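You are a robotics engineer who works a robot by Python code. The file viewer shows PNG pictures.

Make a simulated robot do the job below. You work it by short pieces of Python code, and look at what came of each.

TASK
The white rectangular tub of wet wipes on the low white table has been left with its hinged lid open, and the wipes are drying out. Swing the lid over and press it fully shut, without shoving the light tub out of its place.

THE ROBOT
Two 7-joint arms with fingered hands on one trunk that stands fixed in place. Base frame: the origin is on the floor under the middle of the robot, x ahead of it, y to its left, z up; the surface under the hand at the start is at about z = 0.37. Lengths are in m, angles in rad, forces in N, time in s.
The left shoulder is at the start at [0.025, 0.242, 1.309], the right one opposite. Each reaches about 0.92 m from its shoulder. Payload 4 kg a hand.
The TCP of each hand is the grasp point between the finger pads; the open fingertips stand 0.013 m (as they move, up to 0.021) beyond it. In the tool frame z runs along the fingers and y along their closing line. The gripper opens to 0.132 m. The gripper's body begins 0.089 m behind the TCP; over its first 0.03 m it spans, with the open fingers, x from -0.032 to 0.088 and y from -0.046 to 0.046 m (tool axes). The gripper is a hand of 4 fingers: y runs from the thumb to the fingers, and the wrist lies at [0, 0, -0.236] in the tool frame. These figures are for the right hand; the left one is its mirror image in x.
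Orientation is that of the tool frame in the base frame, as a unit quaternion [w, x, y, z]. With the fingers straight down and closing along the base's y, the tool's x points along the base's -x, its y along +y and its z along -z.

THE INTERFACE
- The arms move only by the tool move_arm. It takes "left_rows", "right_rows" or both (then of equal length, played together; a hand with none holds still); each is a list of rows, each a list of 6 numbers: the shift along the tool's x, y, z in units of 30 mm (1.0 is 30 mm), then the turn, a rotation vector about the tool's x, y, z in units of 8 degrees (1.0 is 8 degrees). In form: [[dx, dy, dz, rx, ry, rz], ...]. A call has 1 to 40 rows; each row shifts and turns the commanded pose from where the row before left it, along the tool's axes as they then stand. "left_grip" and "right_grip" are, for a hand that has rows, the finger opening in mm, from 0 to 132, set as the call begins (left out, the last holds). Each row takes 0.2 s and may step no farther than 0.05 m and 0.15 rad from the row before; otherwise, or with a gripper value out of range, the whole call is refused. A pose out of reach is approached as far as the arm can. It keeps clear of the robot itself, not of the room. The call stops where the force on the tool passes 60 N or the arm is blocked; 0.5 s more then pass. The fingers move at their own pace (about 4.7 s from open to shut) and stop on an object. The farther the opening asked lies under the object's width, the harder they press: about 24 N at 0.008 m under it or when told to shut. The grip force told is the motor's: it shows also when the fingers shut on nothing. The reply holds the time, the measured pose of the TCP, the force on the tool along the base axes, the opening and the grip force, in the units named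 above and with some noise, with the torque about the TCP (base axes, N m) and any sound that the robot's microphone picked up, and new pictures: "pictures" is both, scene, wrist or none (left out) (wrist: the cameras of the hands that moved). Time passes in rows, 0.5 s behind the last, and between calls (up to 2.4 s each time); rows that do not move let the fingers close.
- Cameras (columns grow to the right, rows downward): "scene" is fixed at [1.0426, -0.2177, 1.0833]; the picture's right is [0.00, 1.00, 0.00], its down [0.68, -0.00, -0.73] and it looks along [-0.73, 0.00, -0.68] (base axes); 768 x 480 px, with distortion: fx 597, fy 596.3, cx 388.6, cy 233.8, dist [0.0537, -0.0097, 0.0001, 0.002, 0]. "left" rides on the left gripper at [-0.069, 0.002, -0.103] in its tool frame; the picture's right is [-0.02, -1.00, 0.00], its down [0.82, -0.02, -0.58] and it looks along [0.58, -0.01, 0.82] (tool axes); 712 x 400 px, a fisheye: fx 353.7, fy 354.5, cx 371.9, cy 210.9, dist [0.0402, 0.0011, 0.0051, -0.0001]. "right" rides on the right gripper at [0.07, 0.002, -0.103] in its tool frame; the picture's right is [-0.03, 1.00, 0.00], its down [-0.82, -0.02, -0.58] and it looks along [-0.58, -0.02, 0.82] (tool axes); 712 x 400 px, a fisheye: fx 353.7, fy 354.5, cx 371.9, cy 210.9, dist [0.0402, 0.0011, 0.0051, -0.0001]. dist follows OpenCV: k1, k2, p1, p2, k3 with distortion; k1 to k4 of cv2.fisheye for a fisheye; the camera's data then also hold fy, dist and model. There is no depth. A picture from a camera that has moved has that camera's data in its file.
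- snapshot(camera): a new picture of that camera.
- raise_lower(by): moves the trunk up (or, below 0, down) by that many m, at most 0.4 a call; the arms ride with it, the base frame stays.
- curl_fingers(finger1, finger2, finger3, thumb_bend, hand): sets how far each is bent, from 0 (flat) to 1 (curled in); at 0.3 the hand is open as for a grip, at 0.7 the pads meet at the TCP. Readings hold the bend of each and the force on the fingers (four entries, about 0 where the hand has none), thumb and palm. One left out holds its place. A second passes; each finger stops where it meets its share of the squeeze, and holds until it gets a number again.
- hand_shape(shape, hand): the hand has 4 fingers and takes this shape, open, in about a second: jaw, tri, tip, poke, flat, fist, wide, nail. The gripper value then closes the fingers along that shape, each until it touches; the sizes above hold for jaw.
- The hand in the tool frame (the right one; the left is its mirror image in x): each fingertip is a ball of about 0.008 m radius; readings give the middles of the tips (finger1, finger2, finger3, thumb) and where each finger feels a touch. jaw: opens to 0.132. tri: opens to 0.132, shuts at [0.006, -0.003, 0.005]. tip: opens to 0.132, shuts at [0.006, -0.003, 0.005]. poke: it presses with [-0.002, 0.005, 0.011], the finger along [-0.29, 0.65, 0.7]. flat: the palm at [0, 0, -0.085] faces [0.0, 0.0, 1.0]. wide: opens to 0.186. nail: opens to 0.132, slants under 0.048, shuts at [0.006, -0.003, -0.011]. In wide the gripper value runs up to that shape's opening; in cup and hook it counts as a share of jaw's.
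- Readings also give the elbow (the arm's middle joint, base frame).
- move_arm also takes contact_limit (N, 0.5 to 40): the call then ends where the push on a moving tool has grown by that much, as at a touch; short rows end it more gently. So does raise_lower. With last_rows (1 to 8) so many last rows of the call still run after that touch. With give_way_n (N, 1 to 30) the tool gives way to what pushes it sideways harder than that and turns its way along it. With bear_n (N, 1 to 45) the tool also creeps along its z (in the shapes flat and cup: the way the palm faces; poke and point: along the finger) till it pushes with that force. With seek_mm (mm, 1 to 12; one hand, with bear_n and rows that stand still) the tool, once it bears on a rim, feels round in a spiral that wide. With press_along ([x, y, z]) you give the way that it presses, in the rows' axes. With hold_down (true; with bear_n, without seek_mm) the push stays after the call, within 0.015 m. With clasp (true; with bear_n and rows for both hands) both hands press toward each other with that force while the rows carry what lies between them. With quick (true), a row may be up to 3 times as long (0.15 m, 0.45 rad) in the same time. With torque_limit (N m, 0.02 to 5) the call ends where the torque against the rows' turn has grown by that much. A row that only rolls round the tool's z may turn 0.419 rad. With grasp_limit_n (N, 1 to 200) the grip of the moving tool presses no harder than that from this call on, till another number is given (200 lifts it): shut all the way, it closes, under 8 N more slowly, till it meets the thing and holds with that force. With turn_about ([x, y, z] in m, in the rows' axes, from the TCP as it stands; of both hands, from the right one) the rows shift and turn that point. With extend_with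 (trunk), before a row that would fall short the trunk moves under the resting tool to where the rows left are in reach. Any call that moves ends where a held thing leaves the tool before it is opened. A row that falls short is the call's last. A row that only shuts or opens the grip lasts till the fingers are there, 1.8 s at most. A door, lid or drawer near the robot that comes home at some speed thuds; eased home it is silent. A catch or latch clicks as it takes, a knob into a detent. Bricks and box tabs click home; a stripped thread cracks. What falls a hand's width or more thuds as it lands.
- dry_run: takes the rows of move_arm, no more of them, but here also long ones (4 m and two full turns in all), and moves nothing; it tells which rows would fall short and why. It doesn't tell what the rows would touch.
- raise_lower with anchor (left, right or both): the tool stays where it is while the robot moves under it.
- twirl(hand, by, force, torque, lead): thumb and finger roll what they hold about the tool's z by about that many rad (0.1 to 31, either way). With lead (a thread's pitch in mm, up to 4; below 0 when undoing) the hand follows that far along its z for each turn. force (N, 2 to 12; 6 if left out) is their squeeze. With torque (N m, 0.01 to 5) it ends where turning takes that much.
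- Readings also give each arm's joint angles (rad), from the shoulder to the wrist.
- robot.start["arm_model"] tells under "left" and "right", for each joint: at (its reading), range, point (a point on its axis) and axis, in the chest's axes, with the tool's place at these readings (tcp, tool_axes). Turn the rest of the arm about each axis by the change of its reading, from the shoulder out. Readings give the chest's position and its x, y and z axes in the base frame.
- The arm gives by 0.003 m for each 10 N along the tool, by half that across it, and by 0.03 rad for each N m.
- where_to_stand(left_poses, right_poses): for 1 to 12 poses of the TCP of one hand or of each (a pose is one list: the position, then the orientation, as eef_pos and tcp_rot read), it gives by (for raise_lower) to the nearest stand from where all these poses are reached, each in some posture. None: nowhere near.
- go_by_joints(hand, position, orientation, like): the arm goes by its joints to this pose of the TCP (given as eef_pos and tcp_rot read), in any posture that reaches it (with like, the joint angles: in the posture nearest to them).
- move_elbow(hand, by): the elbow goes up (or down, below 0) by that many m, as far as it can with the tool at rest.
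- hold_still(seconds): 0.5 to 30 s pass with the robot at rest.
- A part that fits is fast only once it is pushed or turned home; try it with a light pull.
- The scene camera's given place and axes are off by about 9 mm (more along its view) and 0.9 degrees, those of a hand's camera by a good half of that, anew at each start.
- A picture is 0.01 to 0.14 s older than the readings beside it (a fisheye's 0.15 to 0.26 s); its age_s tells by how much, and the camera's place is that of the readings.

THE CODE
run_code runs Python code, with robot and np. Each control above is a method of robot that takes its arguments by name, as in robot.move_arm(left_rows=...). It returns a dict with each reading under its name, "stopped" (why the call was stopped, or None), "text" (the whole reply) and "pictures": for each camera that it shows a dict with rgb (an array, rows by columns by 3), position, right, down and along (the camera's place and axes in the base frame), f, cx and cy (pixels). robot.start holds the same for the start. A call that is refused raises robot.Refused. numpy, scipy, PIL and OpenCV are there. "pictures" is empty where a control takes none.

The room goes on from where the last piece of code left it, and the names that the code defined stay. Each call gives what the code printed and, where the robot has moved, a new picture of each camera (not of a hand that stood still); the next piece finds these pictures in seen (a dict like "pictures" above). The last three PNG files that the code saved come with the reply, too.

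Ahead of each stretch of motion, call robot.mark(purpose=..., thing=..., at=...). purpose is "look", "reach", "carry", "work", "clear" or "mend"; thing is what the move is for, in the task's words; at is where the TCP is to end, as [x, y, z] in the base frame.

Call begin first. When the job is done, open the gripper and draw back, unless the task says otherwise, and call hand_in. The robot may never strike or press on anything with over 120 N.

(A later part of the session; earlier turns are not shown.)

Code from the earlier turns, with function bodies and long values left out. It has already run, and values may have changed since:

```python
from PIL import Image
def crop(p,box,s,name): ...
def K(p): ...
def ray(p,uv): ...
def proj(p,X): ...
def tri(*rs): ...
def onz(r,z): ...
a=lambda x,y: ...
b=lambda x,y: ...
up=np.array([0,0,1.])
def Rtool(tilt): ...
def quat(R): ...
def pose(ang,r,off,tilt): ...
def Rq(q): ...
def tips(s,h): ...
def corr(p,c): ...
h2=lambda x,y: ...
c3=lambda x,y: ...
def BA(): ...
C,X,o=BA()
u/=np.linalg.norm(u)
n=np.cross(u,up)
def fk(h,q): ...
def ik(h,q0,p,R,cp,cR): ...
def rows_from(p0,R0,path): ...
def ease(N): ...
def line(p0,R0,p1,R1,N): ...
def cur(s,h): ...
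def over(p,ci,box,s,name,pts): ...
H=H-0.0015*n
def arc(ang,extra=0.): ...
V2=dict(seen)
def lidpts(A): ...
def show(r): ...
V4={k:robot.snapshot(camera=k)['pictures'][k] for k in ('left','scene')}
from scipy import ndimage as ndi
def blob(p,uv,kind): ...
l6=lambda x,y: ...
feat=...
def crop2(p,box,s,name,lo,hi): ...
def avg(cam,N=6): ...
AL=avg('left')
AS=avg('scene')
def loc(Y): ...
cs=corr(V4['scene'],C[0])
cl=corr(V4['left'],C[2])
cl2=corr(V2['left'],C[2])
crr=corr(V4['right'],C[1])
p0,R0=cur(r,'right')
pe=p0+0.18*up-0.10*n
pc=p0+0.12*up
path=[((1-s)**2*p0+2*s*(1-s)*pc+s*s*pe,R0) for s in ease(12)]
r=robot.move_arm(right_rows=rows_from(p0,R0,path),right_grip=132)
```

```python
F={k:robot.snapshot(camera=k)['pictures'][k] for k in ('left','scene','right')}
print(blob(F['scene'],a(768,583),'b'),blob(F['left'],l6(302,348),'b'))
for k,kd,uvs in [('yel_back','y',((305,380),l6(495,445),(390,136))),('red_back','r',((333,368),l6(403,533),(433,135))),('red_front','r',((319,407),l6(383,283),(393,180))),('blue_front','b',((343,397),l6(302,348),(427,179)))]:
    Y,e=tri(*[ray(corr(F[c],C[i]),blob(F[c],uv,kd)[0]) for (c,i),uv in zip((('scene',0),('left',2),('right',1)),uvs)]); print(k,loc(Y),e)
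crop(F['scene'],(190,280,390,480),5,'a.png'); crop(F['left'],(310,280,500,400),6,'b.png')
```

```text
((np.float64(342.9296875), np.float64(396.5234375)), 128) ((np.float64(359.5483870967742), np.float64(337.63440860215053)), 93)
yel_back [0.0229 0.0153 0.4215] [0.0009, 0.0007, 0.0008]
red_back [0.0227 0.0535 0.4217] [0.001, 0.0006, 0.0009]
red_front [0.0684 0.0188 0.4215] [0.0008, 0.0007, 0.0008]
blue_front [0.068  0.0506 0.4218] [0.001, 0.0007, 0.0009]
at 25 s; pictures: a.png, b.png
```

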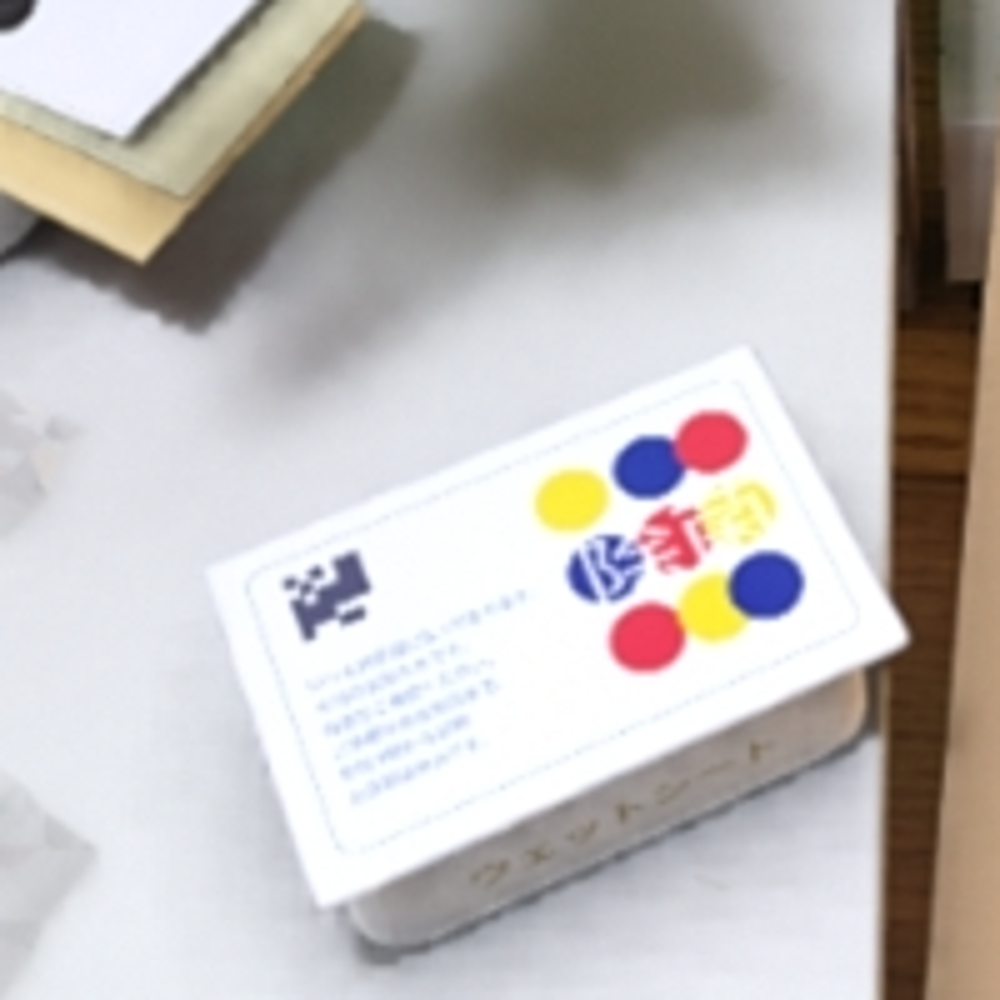

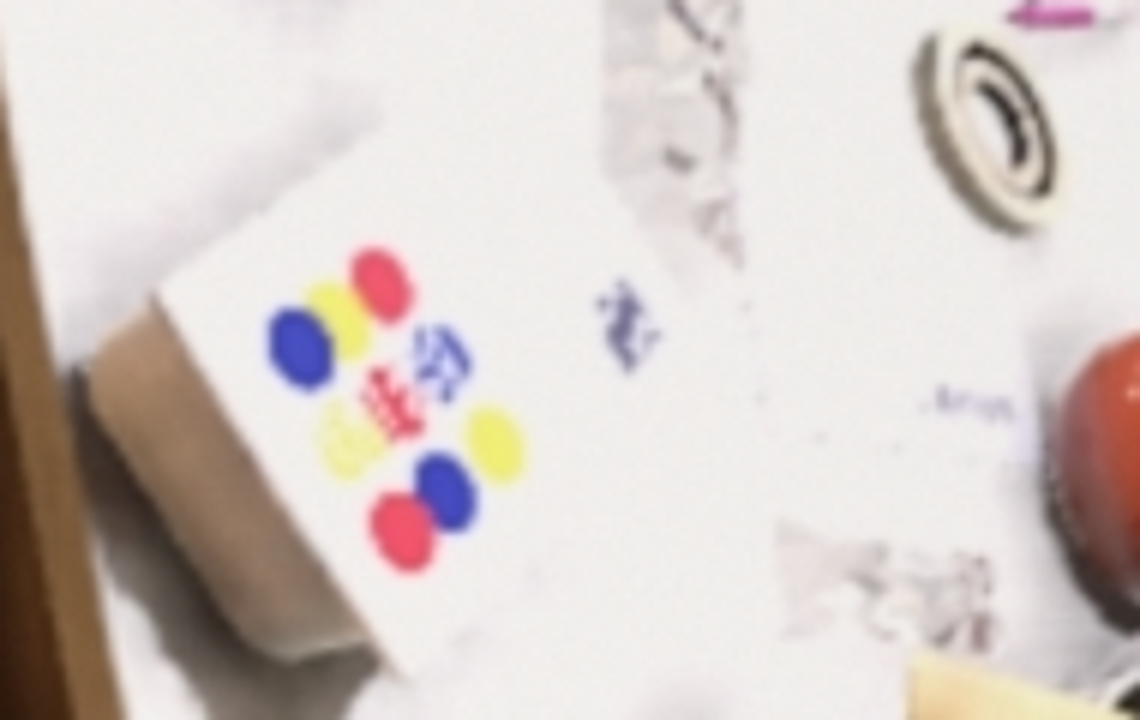

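Request:
hand_in()

```text
Handed in.
```

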